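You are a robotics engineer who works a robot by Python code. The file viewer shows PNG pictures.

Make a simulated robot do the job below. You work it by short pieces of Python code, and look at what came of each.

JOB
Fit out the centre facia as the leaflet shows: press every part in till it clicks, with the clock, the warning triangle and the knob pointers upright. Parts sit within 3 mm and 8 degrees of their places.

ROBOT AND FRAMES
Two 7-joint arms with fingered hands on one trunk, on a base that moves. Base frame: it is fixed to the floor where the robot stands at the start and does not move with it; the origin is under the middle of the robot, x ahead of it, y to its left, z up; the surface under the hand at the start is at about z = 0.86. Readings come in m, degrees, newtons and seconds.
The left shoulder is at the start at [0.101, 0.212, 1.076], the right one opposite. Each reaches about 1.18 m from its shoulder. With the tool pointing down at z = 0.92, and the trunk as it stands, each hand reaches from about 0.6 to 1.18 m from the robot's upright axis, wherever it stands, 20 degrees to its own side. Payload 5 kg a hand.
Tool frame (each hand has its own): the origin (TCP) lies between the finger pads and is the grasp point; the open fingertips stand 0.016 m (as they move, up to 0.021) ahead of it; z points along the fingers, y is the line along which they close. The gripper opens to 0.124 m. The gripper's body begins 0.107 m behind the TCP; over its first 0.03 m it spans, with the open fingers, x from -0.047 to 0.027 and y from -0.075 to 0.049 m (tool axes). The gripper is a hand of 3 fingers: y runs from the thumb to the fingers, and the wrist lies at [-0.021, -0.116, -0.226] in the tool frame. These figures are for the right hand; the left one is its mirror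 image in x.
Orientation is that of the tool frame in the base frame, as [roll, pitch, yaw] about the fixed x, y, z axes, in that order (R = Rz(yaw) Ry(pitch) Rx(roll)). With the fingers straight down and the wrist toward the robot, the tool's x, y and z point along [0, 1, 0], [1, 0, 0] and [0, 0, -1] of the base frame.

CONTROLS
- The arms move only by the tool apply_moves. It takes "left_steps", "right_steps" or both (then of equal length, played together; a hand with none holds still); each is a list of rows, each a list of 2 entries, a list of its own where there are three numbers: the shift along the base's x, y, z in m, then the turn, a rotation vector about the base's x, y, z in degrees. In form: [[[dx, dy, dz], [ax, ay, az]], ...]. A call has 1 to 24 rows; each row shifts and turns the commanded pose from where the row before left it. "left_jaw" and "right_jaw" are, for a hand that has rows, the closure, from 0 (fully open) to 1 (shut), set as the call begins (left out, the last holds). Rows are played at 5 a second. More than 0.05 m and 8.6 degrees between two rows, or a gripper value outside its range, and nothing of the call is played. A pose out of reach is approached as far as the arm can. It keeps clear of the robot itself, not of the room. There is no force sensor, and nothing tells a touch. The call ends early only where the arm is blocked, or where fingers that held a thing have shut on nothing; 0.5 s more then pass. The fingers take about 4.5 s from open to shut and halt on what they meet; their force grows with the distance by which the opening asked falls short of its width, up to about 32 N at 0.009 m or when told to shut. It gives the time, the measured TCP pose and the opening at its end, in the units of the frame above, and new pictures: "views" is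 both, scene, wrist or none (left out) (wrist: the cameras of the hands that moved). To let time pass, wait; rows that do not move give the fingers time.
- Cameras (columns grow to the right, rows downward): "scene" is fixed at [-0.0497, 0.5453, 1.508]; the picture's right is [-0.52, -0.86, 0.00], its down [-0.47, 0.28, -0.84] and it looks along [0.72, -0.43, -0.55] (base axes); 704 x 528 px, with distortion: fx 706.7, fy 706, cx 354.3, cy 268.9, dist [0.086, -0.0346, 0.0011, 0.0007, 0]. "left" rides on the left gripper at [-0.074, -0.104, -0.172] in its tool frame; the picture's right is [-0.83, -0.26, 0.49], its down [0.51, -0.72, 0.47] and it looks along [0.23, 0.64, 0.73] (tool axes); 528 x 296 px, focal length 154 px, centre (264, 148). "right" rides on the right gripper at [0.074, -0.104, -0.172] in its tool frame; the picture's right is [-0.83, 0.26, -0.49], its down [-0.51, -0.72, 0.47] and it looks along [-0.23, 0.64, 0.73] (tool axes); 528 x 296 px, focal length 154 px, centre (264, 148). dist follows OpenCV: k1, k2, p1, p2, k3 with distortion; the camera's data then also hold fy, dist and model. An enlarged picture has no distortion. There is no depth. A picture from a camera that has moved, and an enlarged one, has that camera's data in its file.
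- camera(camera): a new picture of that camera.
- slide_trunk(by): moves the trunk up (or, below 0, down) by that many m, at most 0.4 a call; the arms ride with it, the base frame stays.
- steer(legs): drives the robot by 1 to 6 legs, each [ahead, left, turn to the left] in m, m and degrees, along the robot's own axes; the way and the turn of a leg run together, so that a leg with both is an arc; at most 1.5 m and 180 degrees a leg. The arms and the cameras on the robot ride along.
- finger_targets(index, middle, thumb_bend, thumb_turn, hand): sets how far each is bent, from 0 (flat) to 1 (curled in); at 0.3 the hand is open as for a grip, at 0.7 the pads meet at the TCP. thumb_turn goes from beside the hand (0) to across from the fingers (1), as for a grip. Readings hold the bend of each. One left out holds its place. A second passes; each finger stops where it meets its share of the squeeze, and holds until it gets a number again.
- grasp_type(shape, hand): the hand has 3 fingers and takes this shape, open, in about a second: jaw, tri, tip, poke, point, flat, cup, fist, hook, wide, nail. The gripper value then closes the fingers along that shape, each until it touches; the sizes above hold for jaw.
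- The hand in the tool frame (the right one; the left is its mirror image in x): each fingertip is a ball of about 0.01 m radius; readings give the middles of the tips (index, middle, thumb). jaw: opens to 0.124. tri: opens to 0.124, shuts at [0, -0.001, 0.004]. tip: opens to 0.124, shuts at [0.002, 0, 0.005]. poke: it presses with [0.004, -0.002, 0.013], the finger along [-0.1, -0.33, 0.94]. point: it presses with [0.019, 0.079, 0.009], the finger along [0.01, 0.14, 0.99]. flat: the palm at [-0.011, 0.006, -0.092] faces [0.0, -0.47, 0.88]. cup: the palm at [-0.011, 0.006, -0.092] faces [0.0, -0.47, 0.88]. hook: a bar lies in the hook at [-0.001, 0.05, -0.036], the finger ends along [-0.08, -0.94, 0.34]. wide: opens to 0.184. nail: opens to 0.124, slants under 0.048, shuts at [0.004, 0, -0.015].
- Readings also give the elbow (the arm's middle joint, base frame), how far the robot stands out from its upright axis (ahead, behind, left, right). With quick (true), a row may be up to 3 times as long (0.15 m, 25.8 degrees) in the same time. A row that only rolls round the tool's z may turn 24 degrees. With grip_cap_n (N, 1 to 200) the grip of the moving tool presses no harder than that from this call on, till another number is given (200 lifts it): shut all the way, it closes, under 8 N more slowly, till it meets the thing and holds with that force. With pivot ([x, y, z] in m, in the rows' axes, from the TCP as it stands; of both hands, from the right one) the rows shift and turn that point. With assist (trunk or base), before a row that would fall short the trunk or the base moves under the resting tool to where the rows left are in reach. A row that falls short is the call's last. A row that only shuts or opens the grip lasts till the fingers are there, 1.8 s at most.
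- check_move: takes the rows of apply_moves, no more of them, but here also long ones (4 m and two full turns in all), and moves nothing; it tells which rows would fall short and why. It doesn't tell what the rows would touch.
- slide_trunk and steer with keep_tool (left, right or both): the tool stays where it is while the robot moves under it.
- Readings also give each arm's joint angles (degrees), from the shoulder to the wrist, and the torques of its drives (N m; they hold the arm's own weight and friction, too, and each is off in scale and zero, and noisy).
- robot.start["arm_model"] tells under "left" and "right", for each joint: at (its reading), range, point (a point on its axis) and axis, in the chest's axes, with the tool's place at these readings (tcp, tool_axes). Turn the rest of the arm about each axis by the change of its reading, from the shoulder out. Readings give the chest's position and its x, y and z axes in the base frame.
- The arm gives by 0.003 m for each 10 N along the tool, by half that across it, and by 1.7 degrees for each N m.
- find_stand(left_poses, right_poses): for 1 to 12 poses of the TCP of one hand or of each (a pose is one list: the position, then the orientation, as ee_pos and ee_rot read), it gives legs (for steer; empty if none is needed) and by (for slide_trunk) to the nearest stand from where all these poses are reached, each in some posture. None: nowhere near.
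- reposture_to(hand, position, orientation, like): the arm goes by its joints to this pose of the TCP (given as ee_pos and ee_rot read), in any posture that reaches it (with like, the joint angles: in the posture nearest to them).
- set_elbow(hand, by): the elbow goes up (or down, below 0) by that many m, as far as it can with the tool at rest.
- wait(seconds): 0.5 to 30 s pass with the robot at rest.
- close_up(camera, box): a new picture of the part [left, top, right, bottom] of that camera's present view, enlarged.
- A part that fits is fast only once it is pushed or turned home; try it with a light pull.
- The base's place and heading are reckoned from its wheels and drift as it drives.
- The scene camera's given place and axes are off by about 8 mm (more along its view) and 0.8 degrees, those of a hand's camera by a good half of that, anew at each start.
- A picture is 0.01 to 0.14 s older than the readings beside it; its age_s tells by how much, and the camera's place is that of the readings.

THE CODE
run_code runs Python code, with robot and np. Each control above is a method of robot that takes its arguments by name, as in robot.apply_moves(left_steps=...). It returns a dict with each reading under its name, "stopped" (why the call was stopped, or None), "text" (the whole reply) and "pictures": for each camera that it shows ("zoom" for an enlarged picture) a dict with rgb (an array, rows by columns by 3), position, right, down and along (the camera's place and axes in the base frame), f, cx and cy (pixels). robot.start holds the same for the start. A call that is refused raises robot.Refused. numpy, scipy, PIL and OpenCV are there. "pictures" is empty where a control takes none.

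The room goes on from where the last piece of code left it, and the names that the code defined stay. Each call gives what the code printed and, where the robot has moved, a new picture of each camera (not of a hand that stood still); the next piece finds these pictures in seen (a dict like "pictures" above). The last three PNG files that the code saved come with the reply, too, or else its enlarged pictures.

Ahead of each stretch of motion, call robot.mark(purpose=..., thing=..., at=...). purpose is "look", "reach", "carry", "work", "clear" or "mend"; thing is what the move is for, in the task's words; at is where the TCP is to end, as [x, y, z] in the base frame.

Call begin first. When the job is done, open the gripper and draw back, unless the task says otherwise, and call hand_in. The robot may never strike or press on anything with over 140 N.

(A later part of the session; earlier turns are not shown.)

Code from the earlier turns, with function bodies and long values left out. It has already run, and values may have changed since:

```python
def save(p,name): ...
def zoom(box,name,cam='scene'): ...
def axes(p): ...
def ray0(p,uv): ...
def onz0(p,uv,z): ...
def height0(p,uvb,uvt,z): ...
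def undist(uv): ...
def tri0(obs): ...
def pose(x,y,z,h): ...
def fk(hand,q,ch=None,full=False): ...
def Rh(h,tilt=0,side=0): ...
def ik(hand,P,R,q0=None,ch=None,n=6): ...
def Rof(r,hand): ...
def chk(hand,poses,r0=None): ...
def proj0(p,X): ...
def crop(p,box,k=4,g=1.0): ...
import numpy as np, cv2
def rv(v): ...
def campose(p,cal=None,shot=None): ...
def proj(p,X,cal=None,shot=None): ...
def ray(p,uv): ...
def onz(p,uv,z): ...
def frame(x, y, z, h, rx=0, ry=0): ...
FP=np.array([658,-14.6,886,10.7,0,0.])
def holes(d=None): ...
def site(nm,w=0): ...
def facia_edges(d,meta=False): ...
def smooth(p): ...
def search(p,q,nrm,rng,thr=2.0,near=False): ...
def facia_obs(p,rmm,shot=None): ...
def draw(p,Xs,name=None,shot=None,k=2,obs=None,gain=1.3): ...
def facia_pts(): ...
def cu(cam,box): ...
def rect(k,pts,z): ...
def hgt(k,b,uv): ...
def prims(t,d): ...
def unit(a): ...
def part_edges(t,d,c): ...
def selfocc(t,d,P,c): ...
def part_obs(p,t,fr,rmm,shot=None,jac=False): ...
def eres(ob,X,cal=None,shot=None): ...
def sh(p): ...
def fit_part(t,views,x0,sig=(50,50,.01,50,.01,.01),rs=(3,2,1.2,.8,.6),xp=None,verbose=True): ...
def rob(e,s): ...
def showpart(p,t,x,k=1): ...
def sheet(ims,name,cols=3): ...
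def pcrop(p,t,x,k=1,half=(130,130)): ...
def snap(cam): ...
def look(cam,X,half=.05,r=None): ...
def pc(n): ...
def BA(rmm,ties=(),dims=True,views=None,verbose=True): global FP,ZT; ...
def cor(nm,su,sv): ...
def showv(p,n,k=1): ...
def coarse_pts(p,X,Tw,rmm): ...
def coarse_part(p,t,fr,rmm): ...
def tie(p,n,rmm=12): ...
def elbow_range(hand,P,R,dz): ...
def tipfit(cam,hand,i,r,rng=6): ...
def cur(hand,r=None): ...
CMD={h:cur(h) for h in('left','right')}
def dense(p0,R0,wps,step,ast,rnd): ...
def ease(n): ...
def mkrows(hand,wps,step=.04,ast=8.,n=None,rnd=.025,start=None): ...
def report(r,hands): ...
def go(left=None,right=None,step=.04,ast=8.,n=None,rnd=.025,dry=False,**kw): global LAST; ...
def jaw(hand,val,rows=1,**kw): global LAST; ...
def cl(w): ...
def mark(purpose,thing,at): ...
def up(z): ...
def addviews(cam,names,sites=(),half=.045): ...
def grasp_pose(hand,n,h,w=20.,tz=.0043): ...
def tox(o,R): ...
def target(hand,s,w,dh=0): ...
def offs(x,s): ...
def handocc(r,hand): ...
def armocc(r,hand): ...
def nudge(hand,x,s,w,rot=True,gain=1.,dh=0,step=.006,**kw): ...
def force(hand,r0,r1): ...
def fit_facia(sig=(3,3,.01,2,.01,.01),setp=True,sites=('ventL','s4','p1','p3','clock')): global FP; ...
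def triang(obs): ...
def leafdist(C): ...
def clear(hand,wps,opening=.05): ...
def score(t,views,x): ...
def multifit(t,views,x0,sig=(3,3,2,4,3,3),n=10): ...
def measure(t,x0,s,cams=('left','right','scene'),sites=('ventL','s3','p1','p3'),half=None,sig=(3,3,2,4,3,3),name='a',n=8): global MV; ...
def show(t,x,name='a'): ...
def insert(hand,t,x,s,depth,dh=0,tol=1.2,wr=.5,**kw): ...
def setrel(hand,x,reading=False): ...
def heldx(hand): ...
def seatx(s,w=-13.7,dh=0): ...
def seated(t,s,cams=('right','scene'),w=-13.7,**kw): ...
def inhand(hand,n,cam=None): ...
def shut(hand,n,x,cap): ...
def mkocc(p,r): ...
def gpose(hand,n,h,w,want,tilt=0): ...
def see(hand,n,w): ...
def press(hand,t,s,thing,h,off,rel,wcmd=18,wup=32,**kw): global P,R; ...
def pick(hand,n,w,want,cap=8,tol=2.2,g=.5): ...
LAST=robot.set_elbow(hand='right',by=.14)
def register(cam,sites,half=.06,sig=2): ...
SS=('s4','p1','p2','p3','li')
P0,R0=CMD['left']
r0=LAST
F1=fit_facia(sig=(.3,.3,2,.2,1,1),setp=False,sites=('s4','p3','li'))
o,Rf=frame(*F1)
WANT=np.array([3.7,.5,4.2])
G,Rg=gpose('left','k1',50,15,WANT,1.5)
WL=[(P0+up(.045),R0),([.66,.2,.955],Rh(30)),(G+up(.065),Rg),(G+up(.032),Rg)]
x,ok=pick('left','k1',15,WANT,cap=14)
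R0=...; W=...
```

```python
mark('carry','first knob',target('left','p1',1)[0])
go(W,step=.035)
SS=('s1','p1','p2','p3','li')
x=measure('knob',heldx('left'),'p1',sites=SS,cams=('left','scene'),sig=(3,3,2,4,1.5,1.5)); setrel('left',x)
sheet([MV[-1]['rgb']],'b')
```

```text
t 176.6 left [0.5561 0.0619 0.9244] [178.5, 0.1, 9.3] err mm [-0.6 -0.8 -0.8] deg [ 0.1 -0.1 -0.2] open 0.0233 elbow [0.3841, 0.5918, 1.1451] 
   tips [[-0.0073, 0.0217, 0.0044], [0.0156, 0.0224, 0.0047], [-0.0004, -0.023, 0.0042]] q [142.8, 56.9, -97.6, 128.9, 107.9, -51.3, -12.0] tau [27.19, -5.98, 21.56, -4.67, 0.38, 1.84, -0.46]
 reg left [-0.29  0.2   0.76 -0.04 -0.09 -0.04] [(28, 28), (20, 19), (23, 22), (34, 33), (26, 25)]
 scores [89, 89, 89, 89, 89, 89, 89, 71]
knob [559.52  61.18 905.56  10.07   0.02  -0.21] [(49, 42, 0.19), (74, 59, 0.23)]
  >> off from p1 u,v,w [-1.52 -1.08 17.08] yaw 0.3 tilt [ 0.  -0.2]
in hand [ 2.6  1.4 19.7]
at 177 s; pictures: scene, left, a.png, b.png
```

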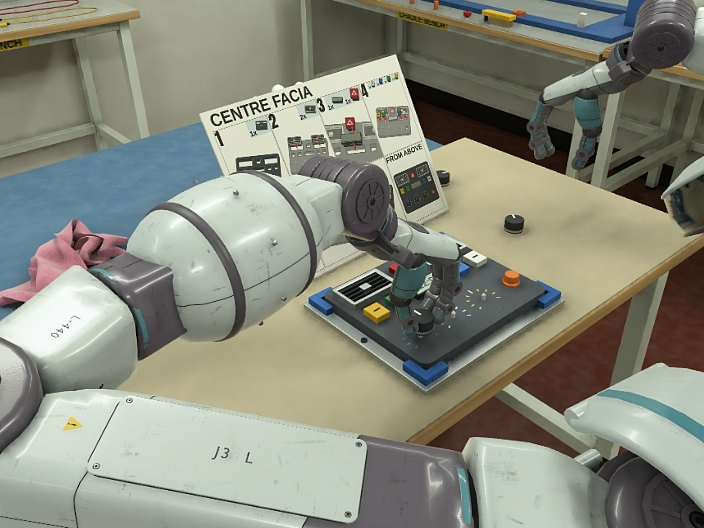

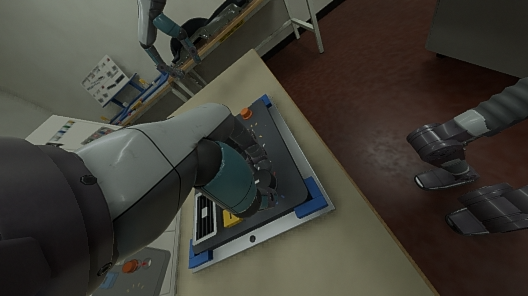

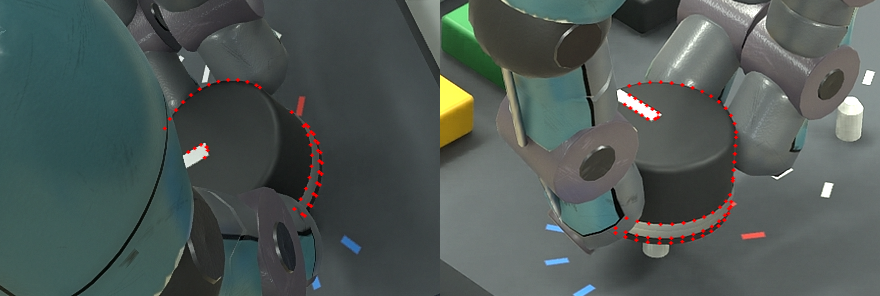

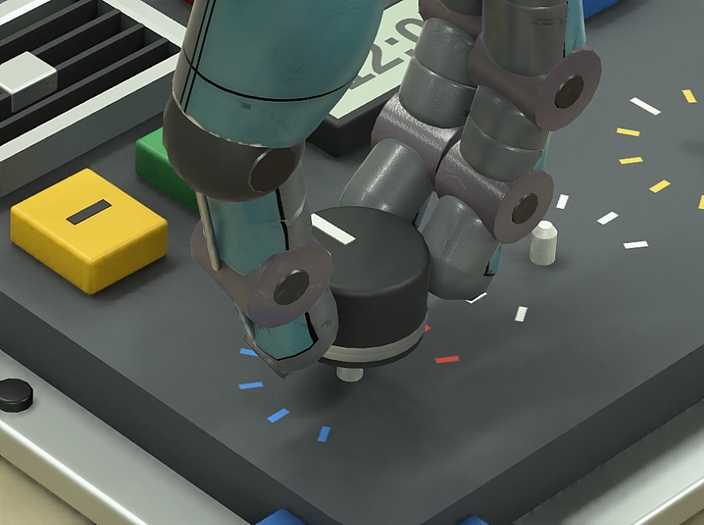

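```python
KW=dict(sites=SS,cams=('left','scene'),sig=(3,3,2,4,1.5,1.5))
x,ok=insert('left','knob',x,'p1',-3.5,wr=11.5,tol=1.0,**KW)
sheet([MV[-1]['rgb']],'b')
```

```text
t 177.3 left [0.5578 0.0587 0.9179] [178.4, 0.0, 8.8] err mm [-0.3 -2.7 -1.7] deg [ 0.  -0.4 -0.3] open 0.0233 elbow [0.3857, 0.5907, 1.1436] 
   tips [[-0.0073, 0.0217, 0.0044], [0.0156, 0.0224, 0.0047], [-0.0004, -0.023, 0.0042]] q [142.2, 56.6, -97.6, 128.7, 107.7, -51.0, -12.6] tau [27.81, -5.21, 22.68, -5.53, 0.22, 1.72, -0.45]
 reg left [-0.18  0.06 -0.86 -0.07 -0.08  0.05] [(29, 29), (21, 21), (25, 25), (33, 33), (25, 25)]
 scores [86, 86, 86, 86]
knob [560.87  59.53 900.28  10.08   0.03  -0.25] [(47, 40, 0.14), (71, 60, 0.2)]
  >> off from p1 u,v,w [ 0.33 -0.03 11.8 ] yaw 0.3 tilt [ 0.  -0.3]
in hand [ 2.6  1.8 19.4]
t 178.5 left [0.5589 0.0616 0.9115] [178.4, 0.0, 8.8] err mm [ 0.8 -0.   0.2] deg [ 0.  -0.4 -0.3] open 0.0233 elbow [0.3863, 0.5926, 1.1372] 
   tips [[-0.0073, 0.0217, 0.0044], [0.0156, 0.0224, 0.0047], [-0.0004, -0.023, 0.0042]] q [141.4, 56.7, -97.9, 128.7, 107.0, -50.6, -12.8] tau [26.66, -4.21, 21.87, -6.26, -0.25, 1.44, -0.59]
 reg left [ 0.24  0.22  0.16 -0.06 -0.    0.03] [(28, 28), (20, 19), (25, 24), (35, 34), (27, 26)]
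 scores [86, 86, 86, 86]
knob [560.99  60.2  892.69  10.37  -0.15   0.53] [(53, 40, 0.17), (77, 60, 0.19)]
  >> off from p1 u,v,w [-0.31  0.2   4.21] yaw 0.6 tilt [-0.2  0.5]
in hand [ 2.8  1.4 18.7]
at 179 s; pictures: scene, left, a.png, b.png
```

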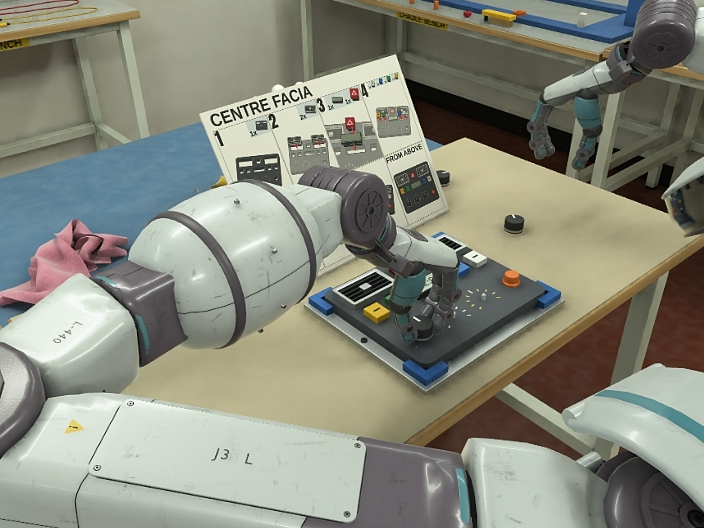

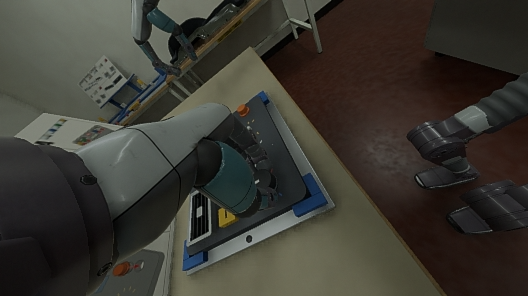

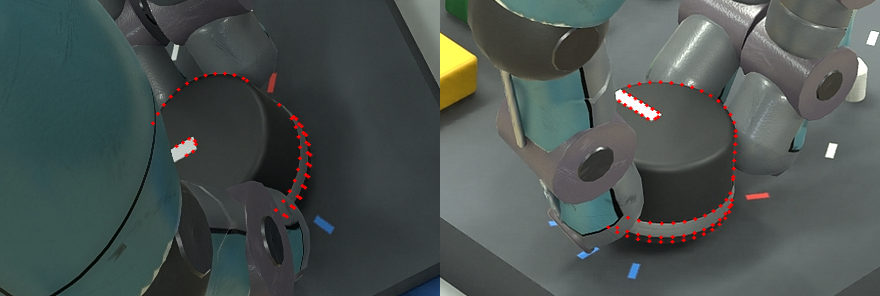

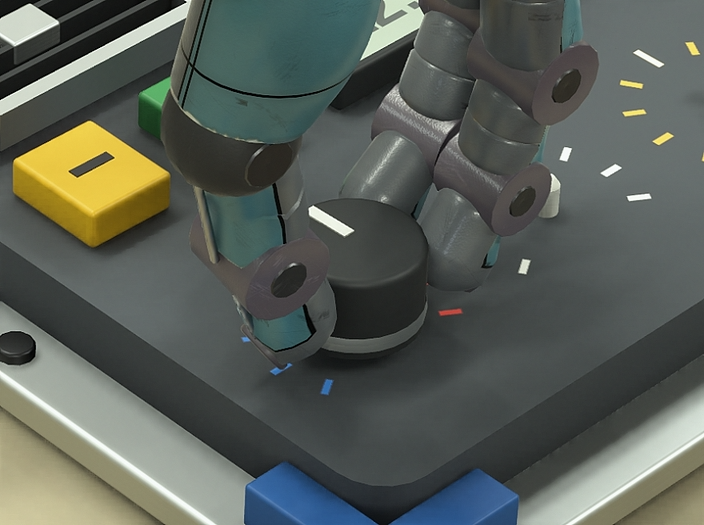

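```python
def kpress(hand,x,s,thing,over=6.5):
    global P0,R0,r0
    P0,R0=CMD[hand]; P0=P0-up((x[2]-FP[2])/1000); r0=LAST
    mark('work',thing,P0)
    go(**{hand:[(P0-up(over/1000),R0)],hand+'_jaw':1},step=.004,grip_cap_n=18); force(hand,r0,LAST)
    x=measure('knob',seatx(s,.3),s,cams=(hand,'scene'),sites=SS,sig=(.5,.5,2,3,.7,.7),n=4); sheet([MV[-1]['rgb']],'b'); return x
x=kpress('left',x,'p1','first knob')
```

```text
t 179.4 left [0.5581 0.0614 0.9058] [178.4, 0.0, 9.0] err mm [ 0.  -0.2  5.2] deg [ 0.1 -0.4 -0.1] open 0.0234 elbow [0.3887, 0.5916, 1.1361] 
   tips [[-0.009, 0.021, 0.0043], [0.0156, 0.0224, 0.0047], [0.0006, -0.0217, 0.0024]] q [140.9, 56.8, -98.0, 128.9, 106.2, -50.3, -12.6] tau [21.02, -5.82, 13.89, -3.81, -1.14, -0.89, -0.72]
  force on thing about [ -1.   1. -16.]
 reg left [-0.56  0.07 -0.93  0.15 -0.01 -0.03] [(28, 28), (16, 16), (22, 22), (33, 33), (25, 25)]
 scores [90, 90, 90, 90]
knob [560.51  60.11 889.51   8.2   -0.1   -0.01] [(57, 47, 0.17), (76, 59, 0.24)]
  >> off from p1 u,v,w [-0.3  -0.29  1.03] yaw -1.5 tilt [-0.1 -0. ]
at 179 s; pictures: scene, left, a.png, b.png
```

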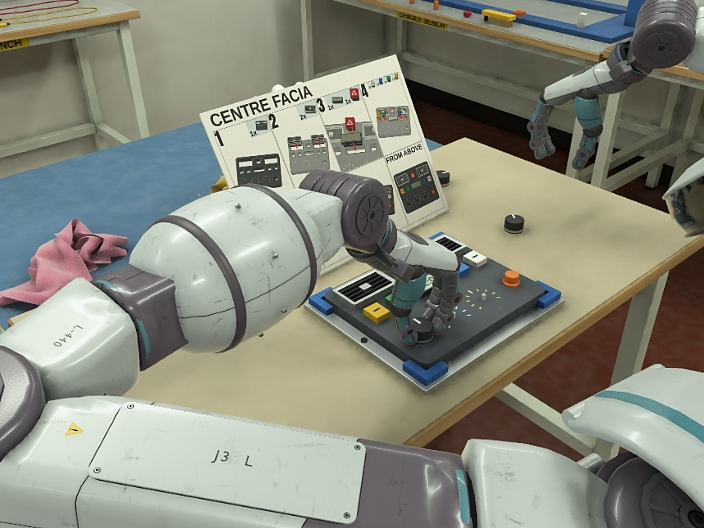

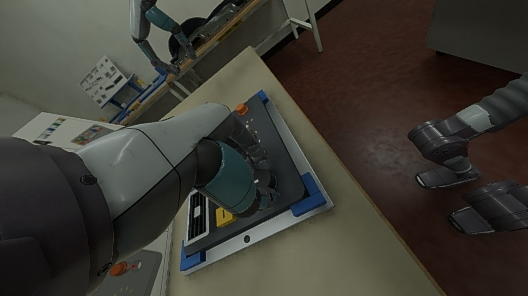

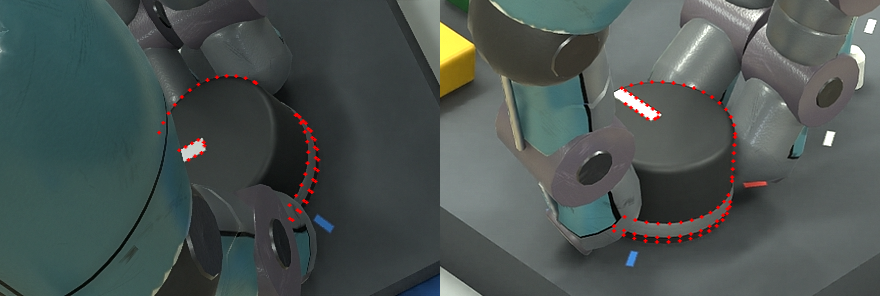

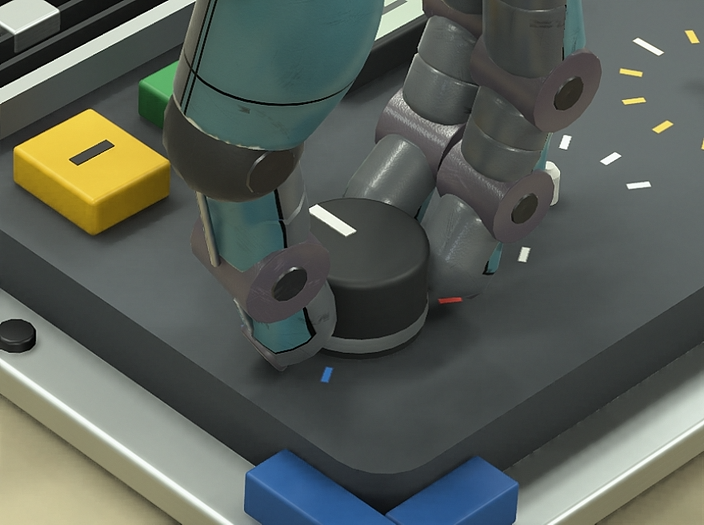

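```python
go([(P0-up(.0105),R0)],step=.002,left_jaw=1,grip_cap_n=28); force('left',r0,LAST)
fit_facia(sites=('s1','s4','p1','p3','li'))
x=measure('knob',seatx('p1',.5),'p1',cams=('left','scene'),sites=SS,sig=(.5,.5,2,3,.7,.7),n=4); sheet([MV[-1]['rgb']],'b')
```

```text
t 180.3 left [0.5557 0.0606 0.9059] [178.4, 0.0, 9.0] err mm [-2.4 -1.   9.3] deg [ 0.1 -0.4 -0.1] open 0.024 elbow [0.3863, 0.5956, 1.1343] 
   tips [[-0.009, 0.021, 0.0043], [0.0159, 0.0223, 0.0042], [0.0006, -0.0217, 0.0024]] q [140.7, 56.8, -97.9, 128.9, 106.1, -50.2, -12.6] tau [17.47, -6.32, 9.93, -4.21, -1.39, -1.37, -0.75]
  force on thing about [  0.  -0. -24.]
facia [651.86 -21.02 888.47   9.73   0.01  -0.  ] change [-0.   -0.03 -0.   -0.01  0.    0.  ] 236 203
 reg left [ 0.39  0.21 -0.43  0.04 -0.05 -0.02] [(28, 28), (16, 16), (21, 21), (33, 32), (25, 24)]
 scores [84, 84, 84, 83]
knob [560.54  60.04 889.43   7.99  -0.18   0.08] [(46, 41, 0.15), (71, 56, 0.28)]
  >> off from p1 u,v,w [-0.24 -0.28  0.96] yaw -1.7 tilt [-0.2  0.1]
at 180 s; pictures: scene, a.png, b.png
```

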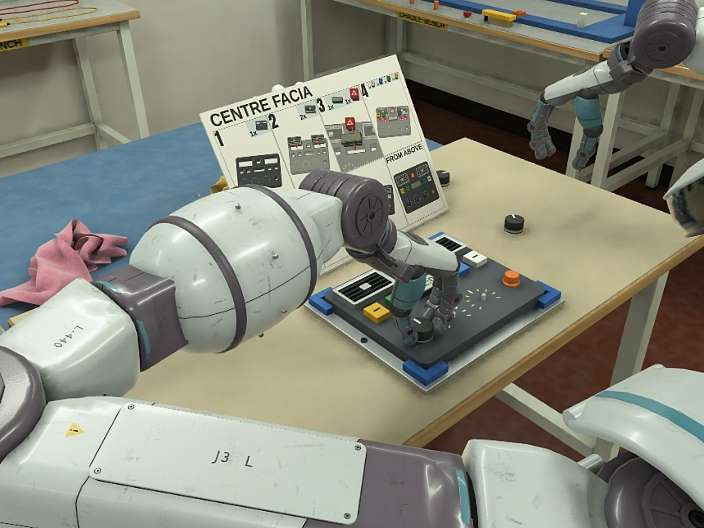

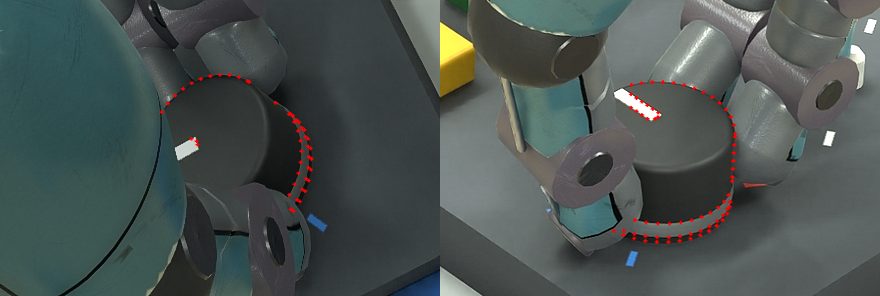

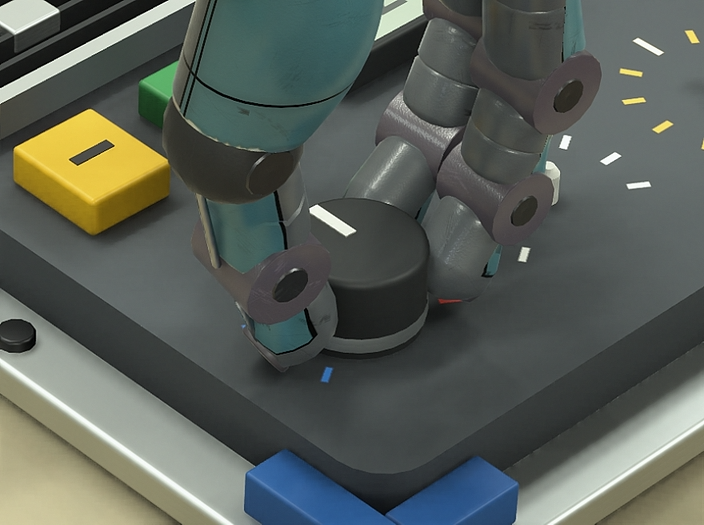

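```python
def kpull(hand,s,by):
    go(**{hand:[(P0+up(by/1000),R0)],hand+'_jaw':1},step=.004,grip_cap_n=5); force(hand,r0,LAST)
    x=measure('knob',seatx(s,1.5),s,cams=('scene',),sites=SS,sig=(.3,.3,3,3,.7,.7),n=6); sheet([MV[-1]['rgb']],'b')
    F1=fit_facia(sig=(.5,.5,2,.2,1,1),setp=False,sites=('s1','s4','p1','p3','li'))
    o,Rf=frame(*F1); print('knob in the facia frame',((x[:3]/1000-o)@Rf*1000).round(2)); return x
x=kpull('left','p1',4)
```

```text
t 181.8 left [0.5564 0.0619 0.9088] [178.7, 0.4, 8.7] err mm [-1.7  0.3 -2.3] deg [ 0.3 -0.  -0.4] open 0.0244 elbow [0.3846, 0.5914, 1.1396] 
   tips [[-0.0093, 0.0214, 0.0054], [0.0158, 0.023, 0.0049], [-0.0008, -0.0227, 0.0032]] q [141.6, 56.7, -98.4, 128.7, 107.2, -50.5, -13.0] tau [28.37, -2.67, 24.61, -6.15, 0.02, 1.32, -0.58]
  force on thing about [-1.  3.  6.]
 scores [50, 50, 50, 50, 50, 50]
knob [560.84  59.9  889.3    8.49  -0.12  -0.11] [(75, 58, 0.22)]
  >> off from p1 u,v,w [-0.04 -0.01  0.82] yaw -1.2 tilt [-0.1 -0.1]
facia [651.86 -20.96 888.52   9.73   0.02   0.01] change [-0.01  0.06  0.05  0.    0.01  0.01] 240 205
knob in the facia frame [-95.08 -76.03   0.74]
at 182 s; pictures: scene, a.png, b.png
```

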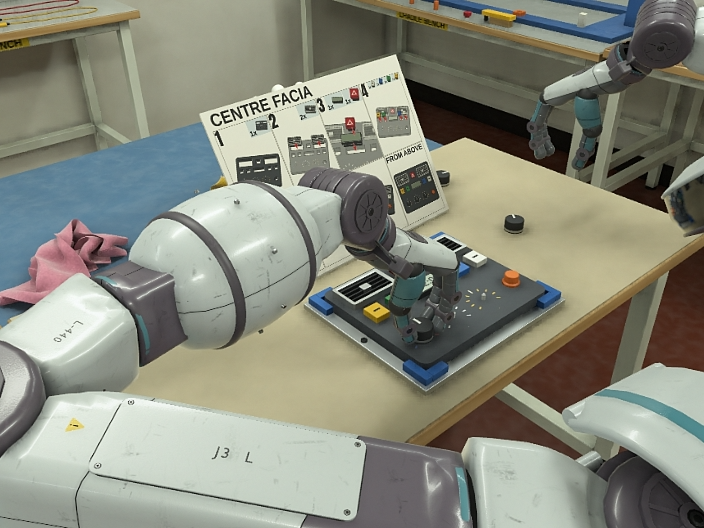

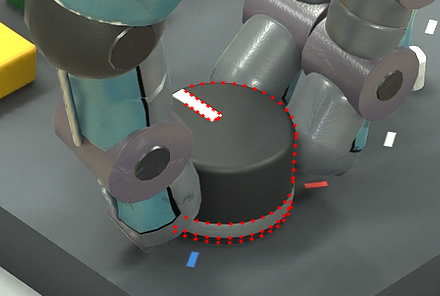

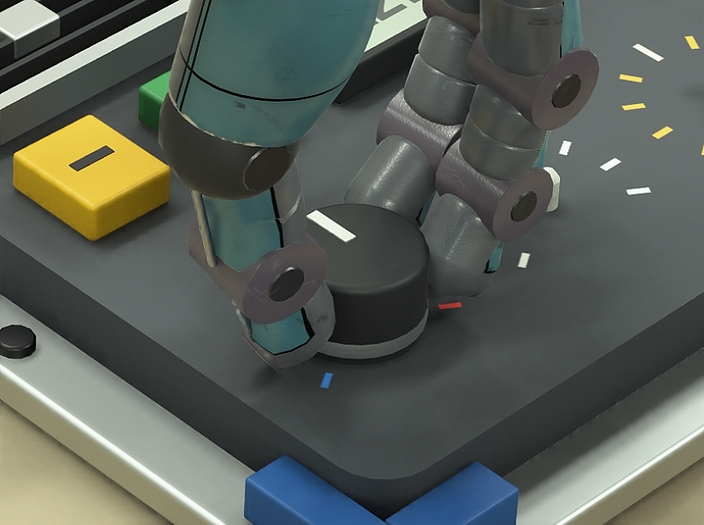

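```python
mark('clear','first knob',[.64,.34,.99])
jaw('left',cl(.04),grip_cap_n=12)
WANT=np.array([-3.7,1.,4.2]); G,Rg=gpose('right','k2',-10,15.5,WANT,1.5)
WL=[(P0+up(.055),R0),([.64,.34,.99],Rh(-50))]; WR=[(G+up(.065),Rg),(G+up(.032),Rg)]
clear('left',WL); clear('right',WR+[(G,Rg)]); go(WL,WR+[(G,Rg)],dry=True)
mark('reach','second knob',G)
go(WL,WR,step=.035)
fit_facia(sites=('ventL','s4','p1','p3','li'))
measure('knob',seatx('p1',1),'p1',cams=('left','scene'),sites=SS,sig=(.3,.3,3,3,.7,.7),n=4,name='b')
see('right','k2',15.5);
```

```text
t 183.2 left [0.5583 0.0631 0.9104] [178.6, 0.3, 9.0] err mm [ 0.2  1.5 -0.7] deg [ 0.2 -0.1 -0.1] open 0.0395 elbow [0.3813, 0.5907, 1.1418] 
   tips [[-0.0094, 0.0299, 0.0049], [0.0167, 0.0302, 0.0052], [0.001, -0.0309, 0.0037]] q [141.8, 56.7, -98.3, 128.6, 107.3, -50.7, -12.9] tau [27.07, -6.42, 21.56, -4.63, 0.33, 1.6, -0.35]
clearance {'hand-leaf': 0.173, 'other arm': 0.314, 'cam-leaf': 0.365, 'arm-leaf': 0.267, 'arm-table': 0.2}
clearance {'hand-leaf': 0.079, 'other arm': 0.202, 'cam-leaf': 0.246, 'arm-leaf': 0.271, 'arm-table': 0.165}
11 every row is in reach
left fingertips at the last pose, as now bent (base frame): [[0.652, 0.312, 0.985], [0.671, 0.329, 0.985], [0.621, 0.365, 0.987]]
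right fingertips at the last pose, as now bent (base frame): [[0.784, -0.282, 0.875], [0.779, -0.305, 0.875], [0.715, -0.279, 0.874]]
t 186.0 left [0.6396 0.3392 0.9879] [-179.9, 0.2, 39.9] err mm [-0.4 -0.8 -2.1] deg [-0.1  0.2 -0.1] open 0.0397 elbow [0.2163, 0.6755, 1.1155] 
   tips [[-0.0082, 0.03, 0.0047], [0.0159, 0.0295, 0.005], [0.001, -0.0309, 0.0037]] q [150.1, 79.3, -97.2, 115.7, 109.3, -66.1, -13.8] tau [20.09, -16.15, 23.19, -5.41, 0.28, 1.51, -0.31]
t 186.0 right [ 0.7496 -0.2852  0.9105] [178.5, 0.1, 80.3] err mm [-1.1 -0.9 -2.1] deg [-0.1  0.   0.3] open 0.0473 elbow [0.3402, -0.6242, 1.1131] 
   tips [[0.0085, 0.0347, 0.0044], [-0.0156, 0.0334, 0.0045], [0.0002, -0.035, 0.0048]] q [136.8, 63.8, -93.7, 118.6, 61.0, -76.4, 68.0] tau [37.7, -3.14, 15.64, -1.82, -1.32, 0.44, 0.74]
facia [651.94 -20.98 888.47   9.74   0.01  -0.  ] change [ 0.07  0.04  0.    0.01  0.   -0.  ] 272 235
 reg left [ 0.12 -0.4  -1.93 -0.05 -0.09 -0.05] [(50, 50), (53, 53), (58, 56), (66, 62), (48, 45)]
 scores [168, 168, 168, 168]
knob [560.85  59.92 889.26   8.04  -0.15  -0.08] [(108, 106, 0.1), (108, 94, 0.24)]
  >> off from p1 u,v,w [-0.05 -0.05  0.78] yaw -1.7 tilt [-0.1 -0.1]
 scores [70, 70, 70, 70]
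knob [ 751.16 -287.63  860.93  -28.32   -0.      0.02] [(89, 80, 0.13)]
grip point in tool [-2.1  1.1 34.1]
at 186 s; pictures: scene, right, left, b.png, c.png
```

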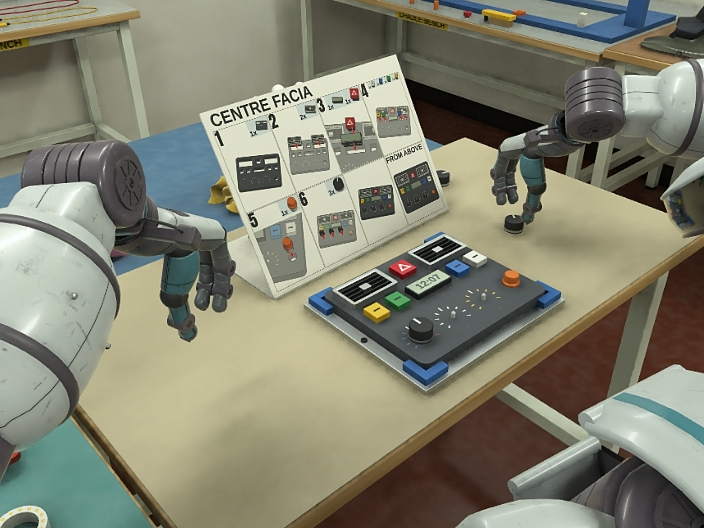

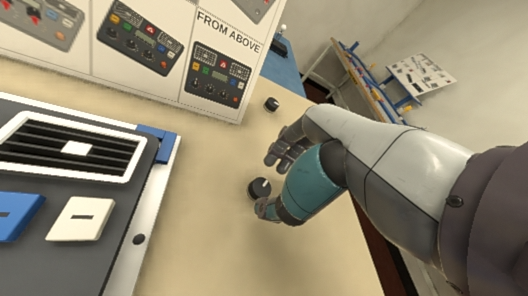

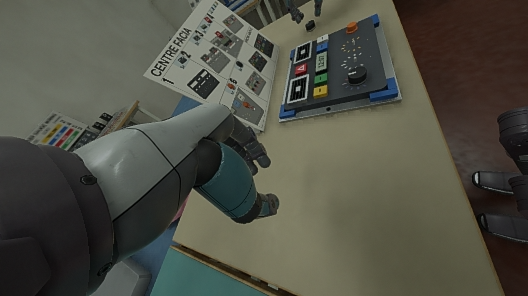

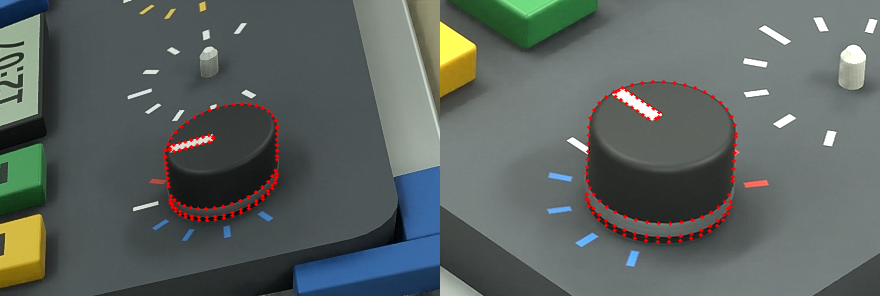

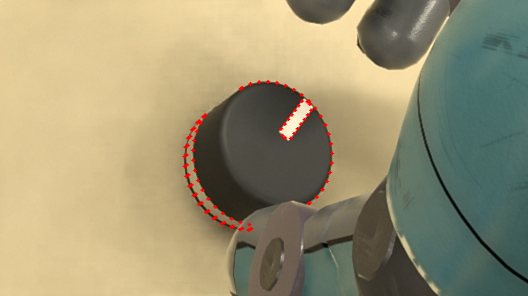

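```python
x,ok=pick('right','k2',15.5,WANT,cap=18)
if ok and LAST['right_opening']>.018 and abs(x[4:]).max()<3:
    P,R=target('right','p2',19); T0,R0=CMD['right']
    W=[(T0+up(.068),R0),(P+[.005,-.01,.024],R),(P,R)]
    clear('right',W,.03); go(right=W+[(target('right','p2',-7))],dry=True)
    mark('carry','second knob',target('right','p2',1)[0])
    go(right=W,step=.035)
    KW=dict(sites=SS,sig=(3,3,2,4,1.5,1.5))
    x=measure('knob',heldx('right'),'p2',**KW); setrel('right',x)
```

```text
scores [71, 71, 71, 71]
knob [ 751.16 -287.64  860.92  -28.32   -0.      0.02] [(89, 81, 0.13)]
grip point in tool [-2.1  1.1 34.1]
move [  0.6   0.7 -29.9]
t 187.3 right [ 0.7498 -0.2839  0.8807] [178.5, 0.1, 80.3] err mm [-1.4 -0.3 -2. ] deg [-0.1  0.   0.3] open 0.0473 elbow [0.342, -0.6268, 1.1024] 
   tips [[0.0085, 0.0347, 0.0044], [-0.0156, 0.0334, 0.0045], [0.0002, -0.035, 0.0048]] q [136.5, 63.9, -96.5, 119.0, 58.8, -74.3, 69.8] tau [37.32, -3.05, 15.88, -1.55, -1.35, 0.45, 0.75]
 scores [71, 71, 71, 71]
knob [ 751.35 -286.69  861.15  -28.45    0.01    0.01] [(90, 82, 0.21)]
grip point in tool [-2.5  1.9  4.1]
t 189.2 right [ 0.7501 -0.2837  0.881 ] [178.5, 0.1, 80.3] err mm [-1.1 -0.1 -1.7] deg [-0.1  0.   0.3] open 0.023 elbow [0.3431, -0.6242, 1.1066] 
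   tips [[0.009, 0.0219, 0.0046], [-0.0162, 0.0212, 0.0051], [0.0012, -0.0228, 0.0041]] q [136.6, 63.9, -96.5, 119.1, 58.8, -74.3, 69.8] tau [37.52, -4.1, 15.37, -1.95, -1.07, 0.24, 0.65]
 scores [43, 43, 43, 43, 43, 43, 43, 32]
knob [ 749.83 -286.07  861.43  -31.11    0.38    0.34] [(63, 54, 0.17)]
in hand [-2.4 -0.4 19.6]
clearance {'hand-leaf': 0.085, 'other arm': 0.258, 'cam-leaf': 0.247, 'arm-leaf': 0.271, 'arm-table': 0.168}
13 every row is in reach
right fingertips at the last pose, as now bent (base frame): [[0.583, 0.015, 0.895], [0.595, -0.007, 0.895], [0.549, -0.015, 0.895]]
t 192.4 right [ 0.5691 -0.0034  0.9256] [178.2, 0.2, 121.6] err mm [-1.6  0.8 -1.4] deg [0.1 0.2 0.5] open 0.023 elbow [0.4542, -0.5256, 1.1474] 
   tips [[0.0086, 0.0204, 0.0053], [-0.0162, 0.0212, 0.0051], [-0.0001, -0.0227, 0.0034]] q [138.8, 45.5, -90.8, 137.7, 66.2, -71.4, 66.7] tau [37.79, -0.29, 13.39, -3.55, -1.18, 0.52, 0.6]
 reg left [-0.89 -0.4  -0.92 -0.05 -0.17  0.06] [(50, 50), (49, 48), (39, 37), (34, 32), (22, 20)]
 reg right [-0.3   0.21 -0.9   0.02 -0.04 -0.06] [(28, 28), (36, 35), (26, 26), (37, 36), (36, 35)]
 scores [167, 167, 167, 167, 167, 167, 167, 72]
knob [570.45  -5.65 906.2   10.48   0.83   0.27] [(87, 76, 0.12), (66, 55, 0.22), (98, 74, 0.31)]
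  >> off from p2 u,v,w [-0.87 -1.68 17.73] yaw 0.7 tilt [0.8 0.3]
in hand [-0.9 -1.7 20.8]
at 192 s; pictures: scene, right, c.png, a.png
```

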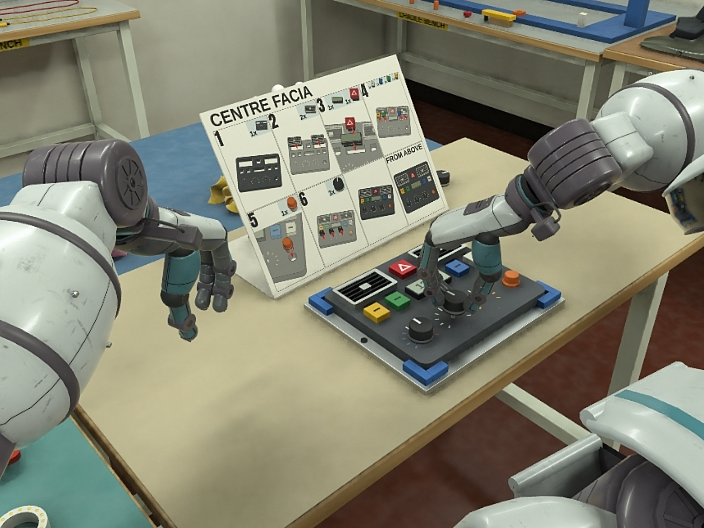

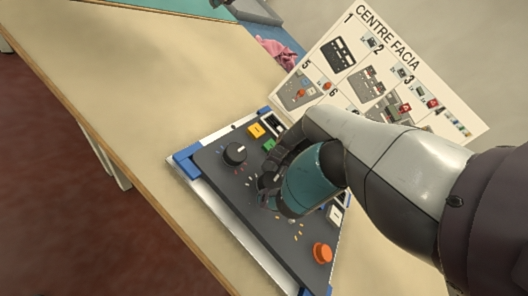

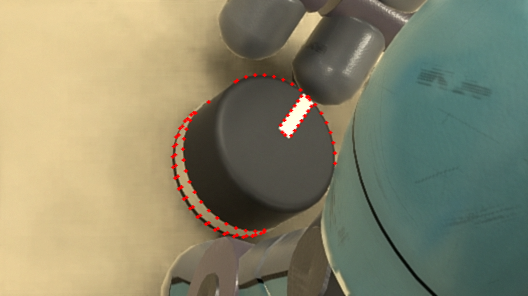

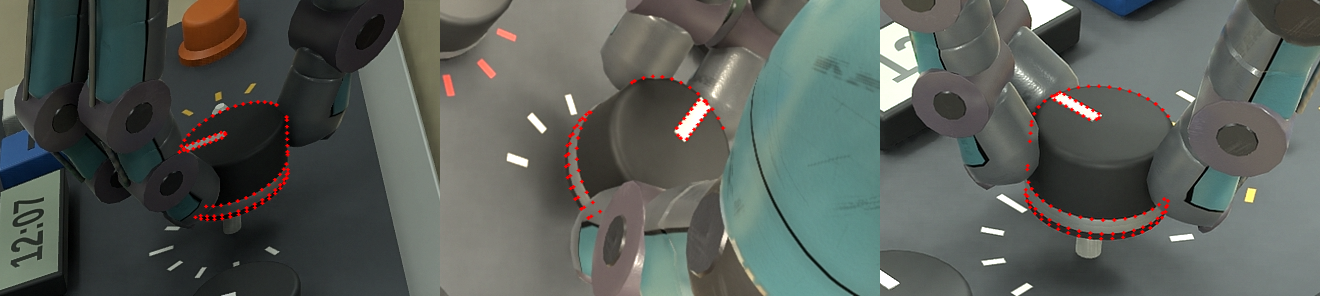

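```python
x,ok=insert('right','knob',x,'p2',-3.8,wr=11.5,tol=1.0,**KW)
if ok and x[2]-FP[2]<5.5 and abs(x[3]-FP[3])<2.5:
    x=kpress('right',x,'p2','second knob',over=6.5)
```

```text
t 193.3 right [ 0.5709 -0.0041  0.9189] [178.4, 1.3, 120.8] err mm [-1.6  0.4 -1.8] deg [-0.1  0.1  0.4] open 0.023 elbow [0.4591, -0.5234, 1.1513] 
   tips [[0.0086, 0.0204, 0.0053], [-0.0162, 0.0212, 0.0051], [-0.0001, -0.0227, 0.0034]] q [139.1, 44.8, -92.3, 137.7, 64.6, -72.0, 67.9] tau [38.44, -0.97, 13.44, -3.57, -1.25, 0.44, 0.71]
 reg left [-0.85 -0.43 -0.96 -0.05 -0.17  0.05] [(50, 50), (47, 47), (37, 36), (32, 29), (20, 19)]
 reg right [-0.39 -0.59 -0.12  0.09  0.09  0.  ] [(32, 26), (41, 37), (25, 24), (36, 36), (38, 38)]
 scores [168, 168, 168, 168]
knob [573.08  -6.9  899.84   9.71  -0.04  -0.27] [(87, 72, 0.17), (65, 54, 0.25), (96, 70, 0.2)]
  >> off from p2 u,v,w [ 0.81  0.69 11.38] yaw -0.0 tilt [-0.  -0.3]
in hand [-1.9 -1.3 20.9]
t 194.1 right [ 0.5697 -0.0038  0.9117] [178.3, 1.3, 120.7] err mm [-2.2  0.2 -1.5] deg [-0.  -0.   0.3] open 0.023 elbow [0.457, -0.5223, 1.1482] 
   tips [[0.0086, 0.0204, 0.0053], [-0.0148, 0.0212, 0.005], [-0.0001, -0.0227, 0.0034]] q [138.3, 44.7, -92.7, 137.9, 63.4, -72.0, 68.3] tau [37.99, -1.23, 13.31, -2.65, -1.32, 0.31, 0.72]
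 reg left [-0.95 -0.33 -0.9  -0.04 -0.17  0.05] [(50, 50), (45, 45), (33, 32), (26, 24), (18, 17)]
 reg right [-1.42  0.65 -0.01  0.04 -0.03 -0.04] [(32, 30), (39, 37), (26, 26), (36, 36), (36, 36)]
 scores [169, 169, 169, 169]
knob [572.46  -6.38 892.05   9.79  -0.05  -0.28] [(88, 68, 0.1), (65, 53, 0.2), (95, 70, 0.18)]
  >> off from p2 u,v,w [0.18 0.17 3.59] yaw 0.0 tilt [-0.  -0.3]
in hand [-1.8 -1.3 21.1]
t 195.0 right [ 0.5718 -0.0037  0.9086] [178.0, 1.3, 120.7] err mm [-0.1  0.3  5.5] deg [ 0.1 -0.3  0.3] open 0.0232 elbow [0.4597, -0.5226, 1.1445] 
   tips [[0.0086, 0.0204, 0.0053], [-0.0148, 0.0212, 0.005], [-0.0001, -0.0227, 0.0034]] q [137.7, 44.8, -92.8, 138.0, 62.5, -71.9, 68.5] tau [31.06, -0.18, 7.02, -2.73, -0.25, -0.2, 0.43]
  force on thing about [  2.   1. -15.]
 reg right [-0.47 -0.75  0.59  0.08  0.03 -0.08] [(32, 30), (41, 40), (25, 22), (35, 35), (37, 37)]
 scores [106, 106, 106, 106]
knob [572.21  -6.15 889.25  10.04   0.04  -0.15] [(66, 58, 0.23), (97, 70, 0.24)]
  >> off from p2 u,v,w [-0.08 -0.04  0.78] yaw 0.3 tilt [ 0.  -0.2]
at 195 s; pictures: scene, right, a.png, b.png
```

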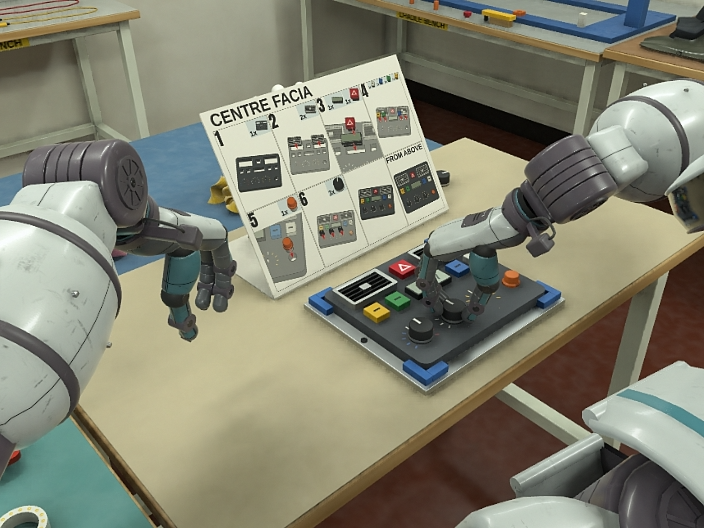

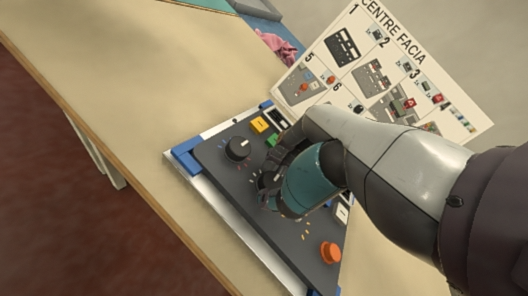

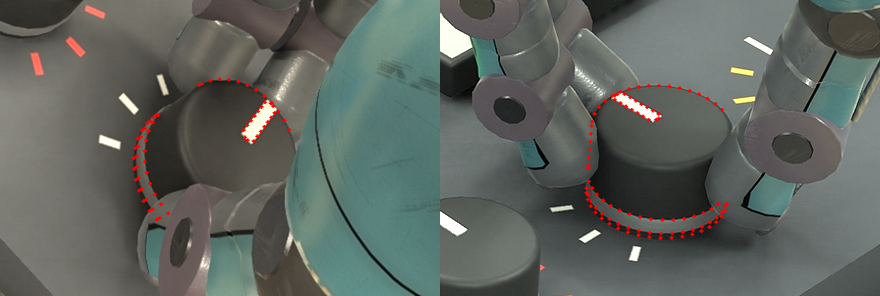

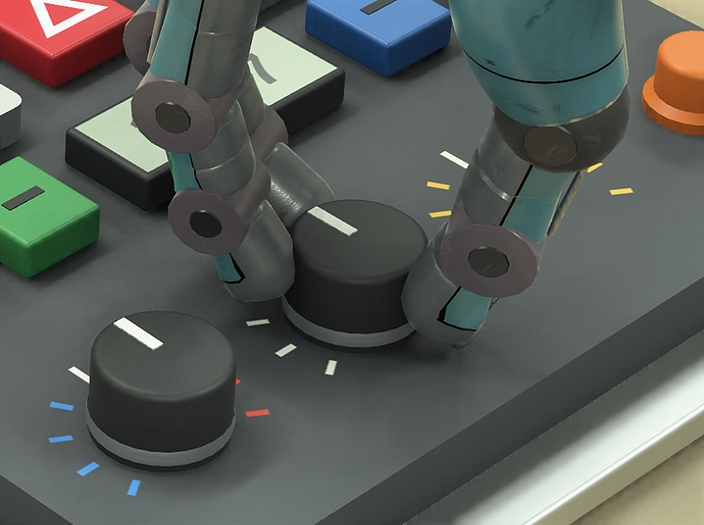

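```python
x=kpull('right','p2',3.8)
WANT=np.array([-3.2,1.,4.2]); G,Rg=gpose('right','k3',-8,15.5,WANT,1.5)
WR=[(P0+up(.055),R0),([.80,-.30,.955],Rh(0)),(G+[0,-.012,.062],Rg),(G+up(.032),Rg)]
clear('right',WR+[(G,Rg)],.048); go(right=WR+[(G,Rg)],dry=True)
```

```text
t 196.3 right [ 0.5709 -0.0033  0.9101] [178.4, 1.3, 120.5] err mm [-1.   0.7 -3.3] deg [-0.1  0.1  0.1] open 0.0233 elbow [0.4612, -0.5222, 1.1437] 
   tips [[0.0083, 0.0217, 0.0053], [-0.0148, 0.0212, 0.005], [-0.0004, -0.0245, 0.0049]] q [137.8, 44.8, -92.4, 137.9, 63.2, -72.1, 68.2] tau [40.62, -0.16, 15.12, -3.19, -1.6, 0.6, 0.73]
  force on thing about [-0. -0.  5.]
 scores [65, 65, 65, 65, 65, 65]
knob [572.23  -6.2  889.9   10.02  -0.13   0.06] [(100, 75, 0.19)]
  >> off from p2 u,v,w [-0.03 -0.03  1.43] yaw 0.3 tilt [-0.1  0.1]
facia [652.25 -21.1  888.83   9.82   0.04   0.03] change [ 0.31 -0.12  0.36  0.08  0.02  0.03] 170 152
knob in the facia frame [-28.34 -76.3    1.02]
clearance {'hand-leaf': 0.032, 'other arm': 0.251, 'cam-leaf': 0.062, 'arm-leaf': 0.092, 'arm-table': 0.165}
19 every row is in reach
right fingertips at the last pose, as now bent (base frame): [[0.991, -0.283, 0.874], [0.987, -0.307, 0.874], [0.944, -0.286, 0.874]]
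at 196 s; pictures: scene, a.png, b.png
```

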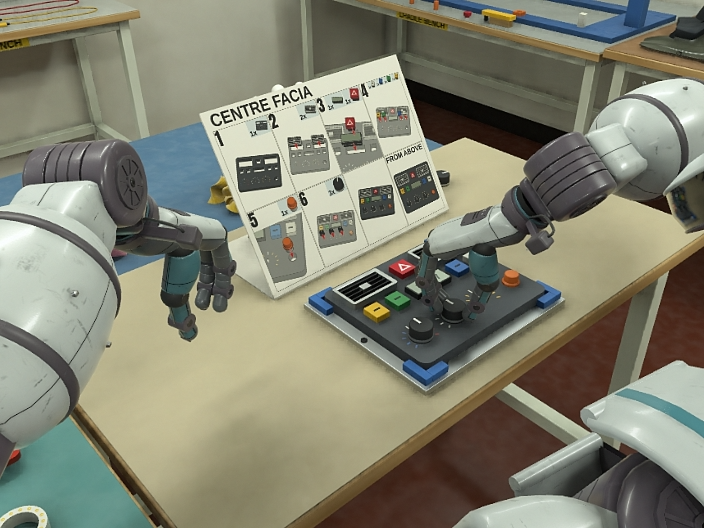

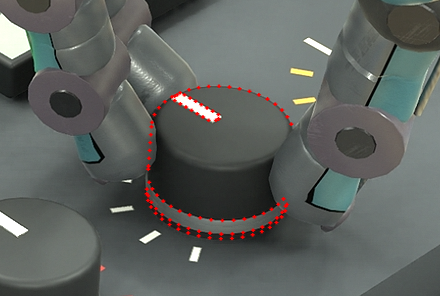

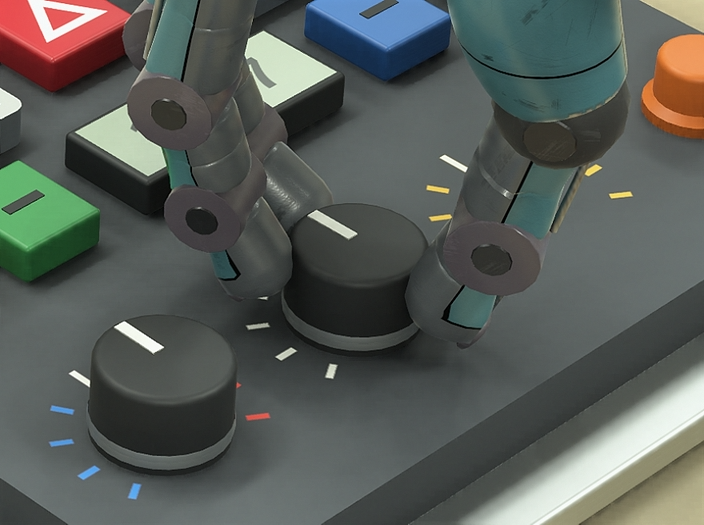

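```python
mark('clear','second knob',P0+up(.055))
jaw('right',cl(.04),grip_cap_n=12)
mark('reach','third knob',G)
go(right=WR,step=.033,right_jaw=cl(.048))
fit_facia(sites=('ventL','s4','p1','p3','li'))
measure('knob',seatx('p2',1),'p2',cams=('left','scene'),sites=SS,sig=(.3,.3,3,3,.7,.7),n=4,name='b')
see('right','k3',15.5);
```

```text
t 197.7 right [ 0.5709 -0.0042  0.9117] [178.4, 1.3, 120.5] err mm [-1.  -0.2 -1.7] deg [-0.1  0.1  0.1] open 0.0405 elbow [0.4612, -0.5222, 1.1437] 
   tips [[0.0088, 0.0305, 0.0048], [-0.0158, 0.0298, 0.0049], [0.0001, -0.0307, 0.0028]] q [137.9, 44.8, -92.3, 137.8, 63.3, -72.1, 68.1] tau [37.66, -1.77, 12.88, -2.89, -1.25, 0.41, 0.69]
t 202.4 right [ 0.9673 -0.2872  0.9118] [178.9, 0.0, 82.3] err mm [-2.2  0.9 -0.8] deg [0.1 0.4 0.3] open 0.0469 elbow [0.4657, -0.5214, 1.1181] 
   tips [[0.0091, 0.033, 0.0055], [-0.0167, 0.0337, 0.0051], [-0.0007, -0.0348, 0.0027]] q [133.8, 44.4, -94.2, 80.2, 66.9, -64.7, 49.3] tau [53.06, -0.8, 16.11, -1.8, -0.9, 0.74, 0.74]
facia [652.64 -21.42 888.47   9.83   0.01  -0.  ] change [ 0.7  -0.44  0.    0.09  0.    0.  ] 253 210
 reg left [-0.36 -1.01 -0.34 -0.03 -0.09 -0.02] [(50, 50), (49, 49), (49, 47), (57, 53), (46, 42)]
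 scores [165, 165, 165, 165]
knob [572.91  -6.77 889.24   9.96  -0.19  -0.1 ] [(109, 102, 0.13), (109, 93, 0.26)]
  >> off from p2 u,v,w [-0.01 -0.03  0.77] yaw 0.1 tilt [-0.2 -0.1]
 scores [69, 69, 69, 69]
knob [ 968.7  -291.67  860.8   -91.06    0.01    0.01] [(85, 78, 0.17)]
grip point in tool [-4.2  1.3 35.5]
at 202 s; pictures: scene, right, b.png, c.png
```

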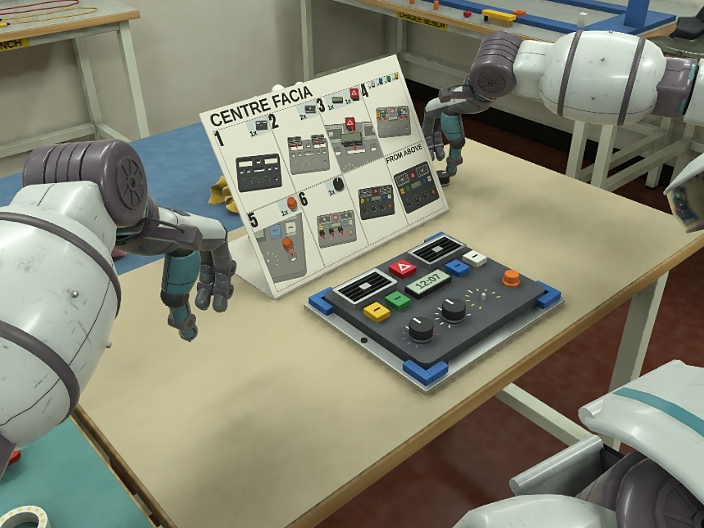

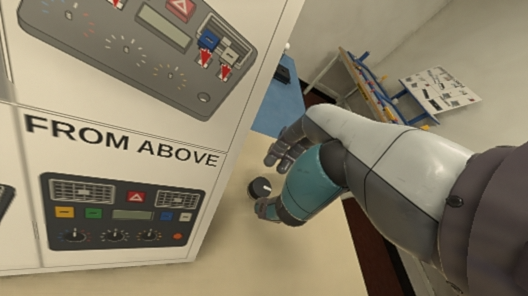

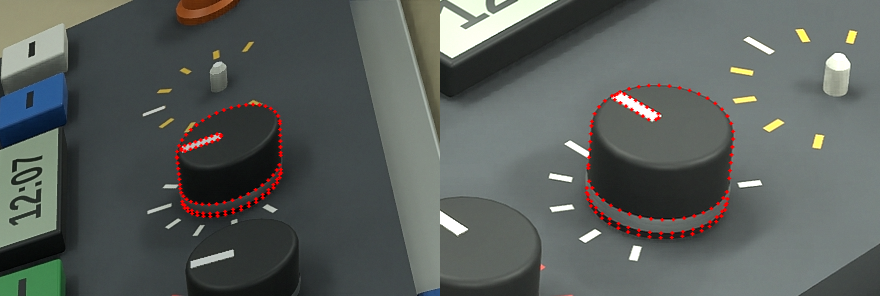

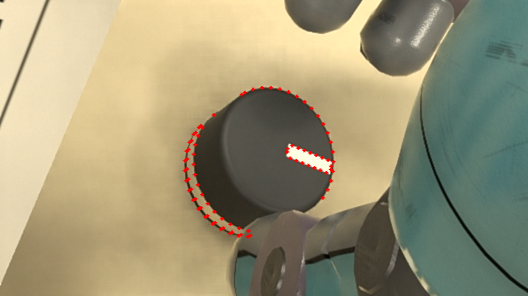

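```python
sheet([cu('right',[20,155,230,273])['rgb']],'b')
x,ok=pick('right','k3',15.5,WANT,cap=18)
if ok:
    P,R=target('right','p3',19); T0,R0=CMD['right']
    W=[(T0+[0,-.008,.06],R0),([.80,-.30,.955],Rh(20)),(P+[.005,-.01,.026],R),(P,R)]
    clear('right',W,.03); go(right=W+[(target('right','p3',-7))],dry=True)
```

```text
scores [69, 69, 69, 69]
knob [ 968.7  -291.67  860.81  -91.07    0.01    0.01] [(85, 78, 0.18)]
grip point in tool [-4.2  1.3 35.5]
move [  0.5  -0.6 -31.3]
t 203.4 right [ 0.9692 -0.2896  0.8796] [178.8, -0.1, 82.3] err mm [-0.8 -0.9 -1.7] deg [0.1 0.3 0.3] open 0.0469 elbow [0.4646, -0.5206, 1.109] 
   tips [[0.0091, 0.033, 0.0055], [-0.0167, 0.0337, 0.0051], [-0.0007, -0.0348, 0.0027]] q [132.3, 44.6, -95.7, 80.3, 65.8, -62.2, 50.6] tau [53.09, -0.97, 16.55, -1.71, -0.85, 0.72, 0.66]
 scores [67, 67, 67, 67]
knob [ 970.02 -291.82  861.84  -91.02    0.01    0.01] [(88, 81, 0.23)]
grip point in tool [-2.1  1.1  2.3]
OFF, NOT SHUT
at 203 s; pictures: scene, right, b.png, c.png
```

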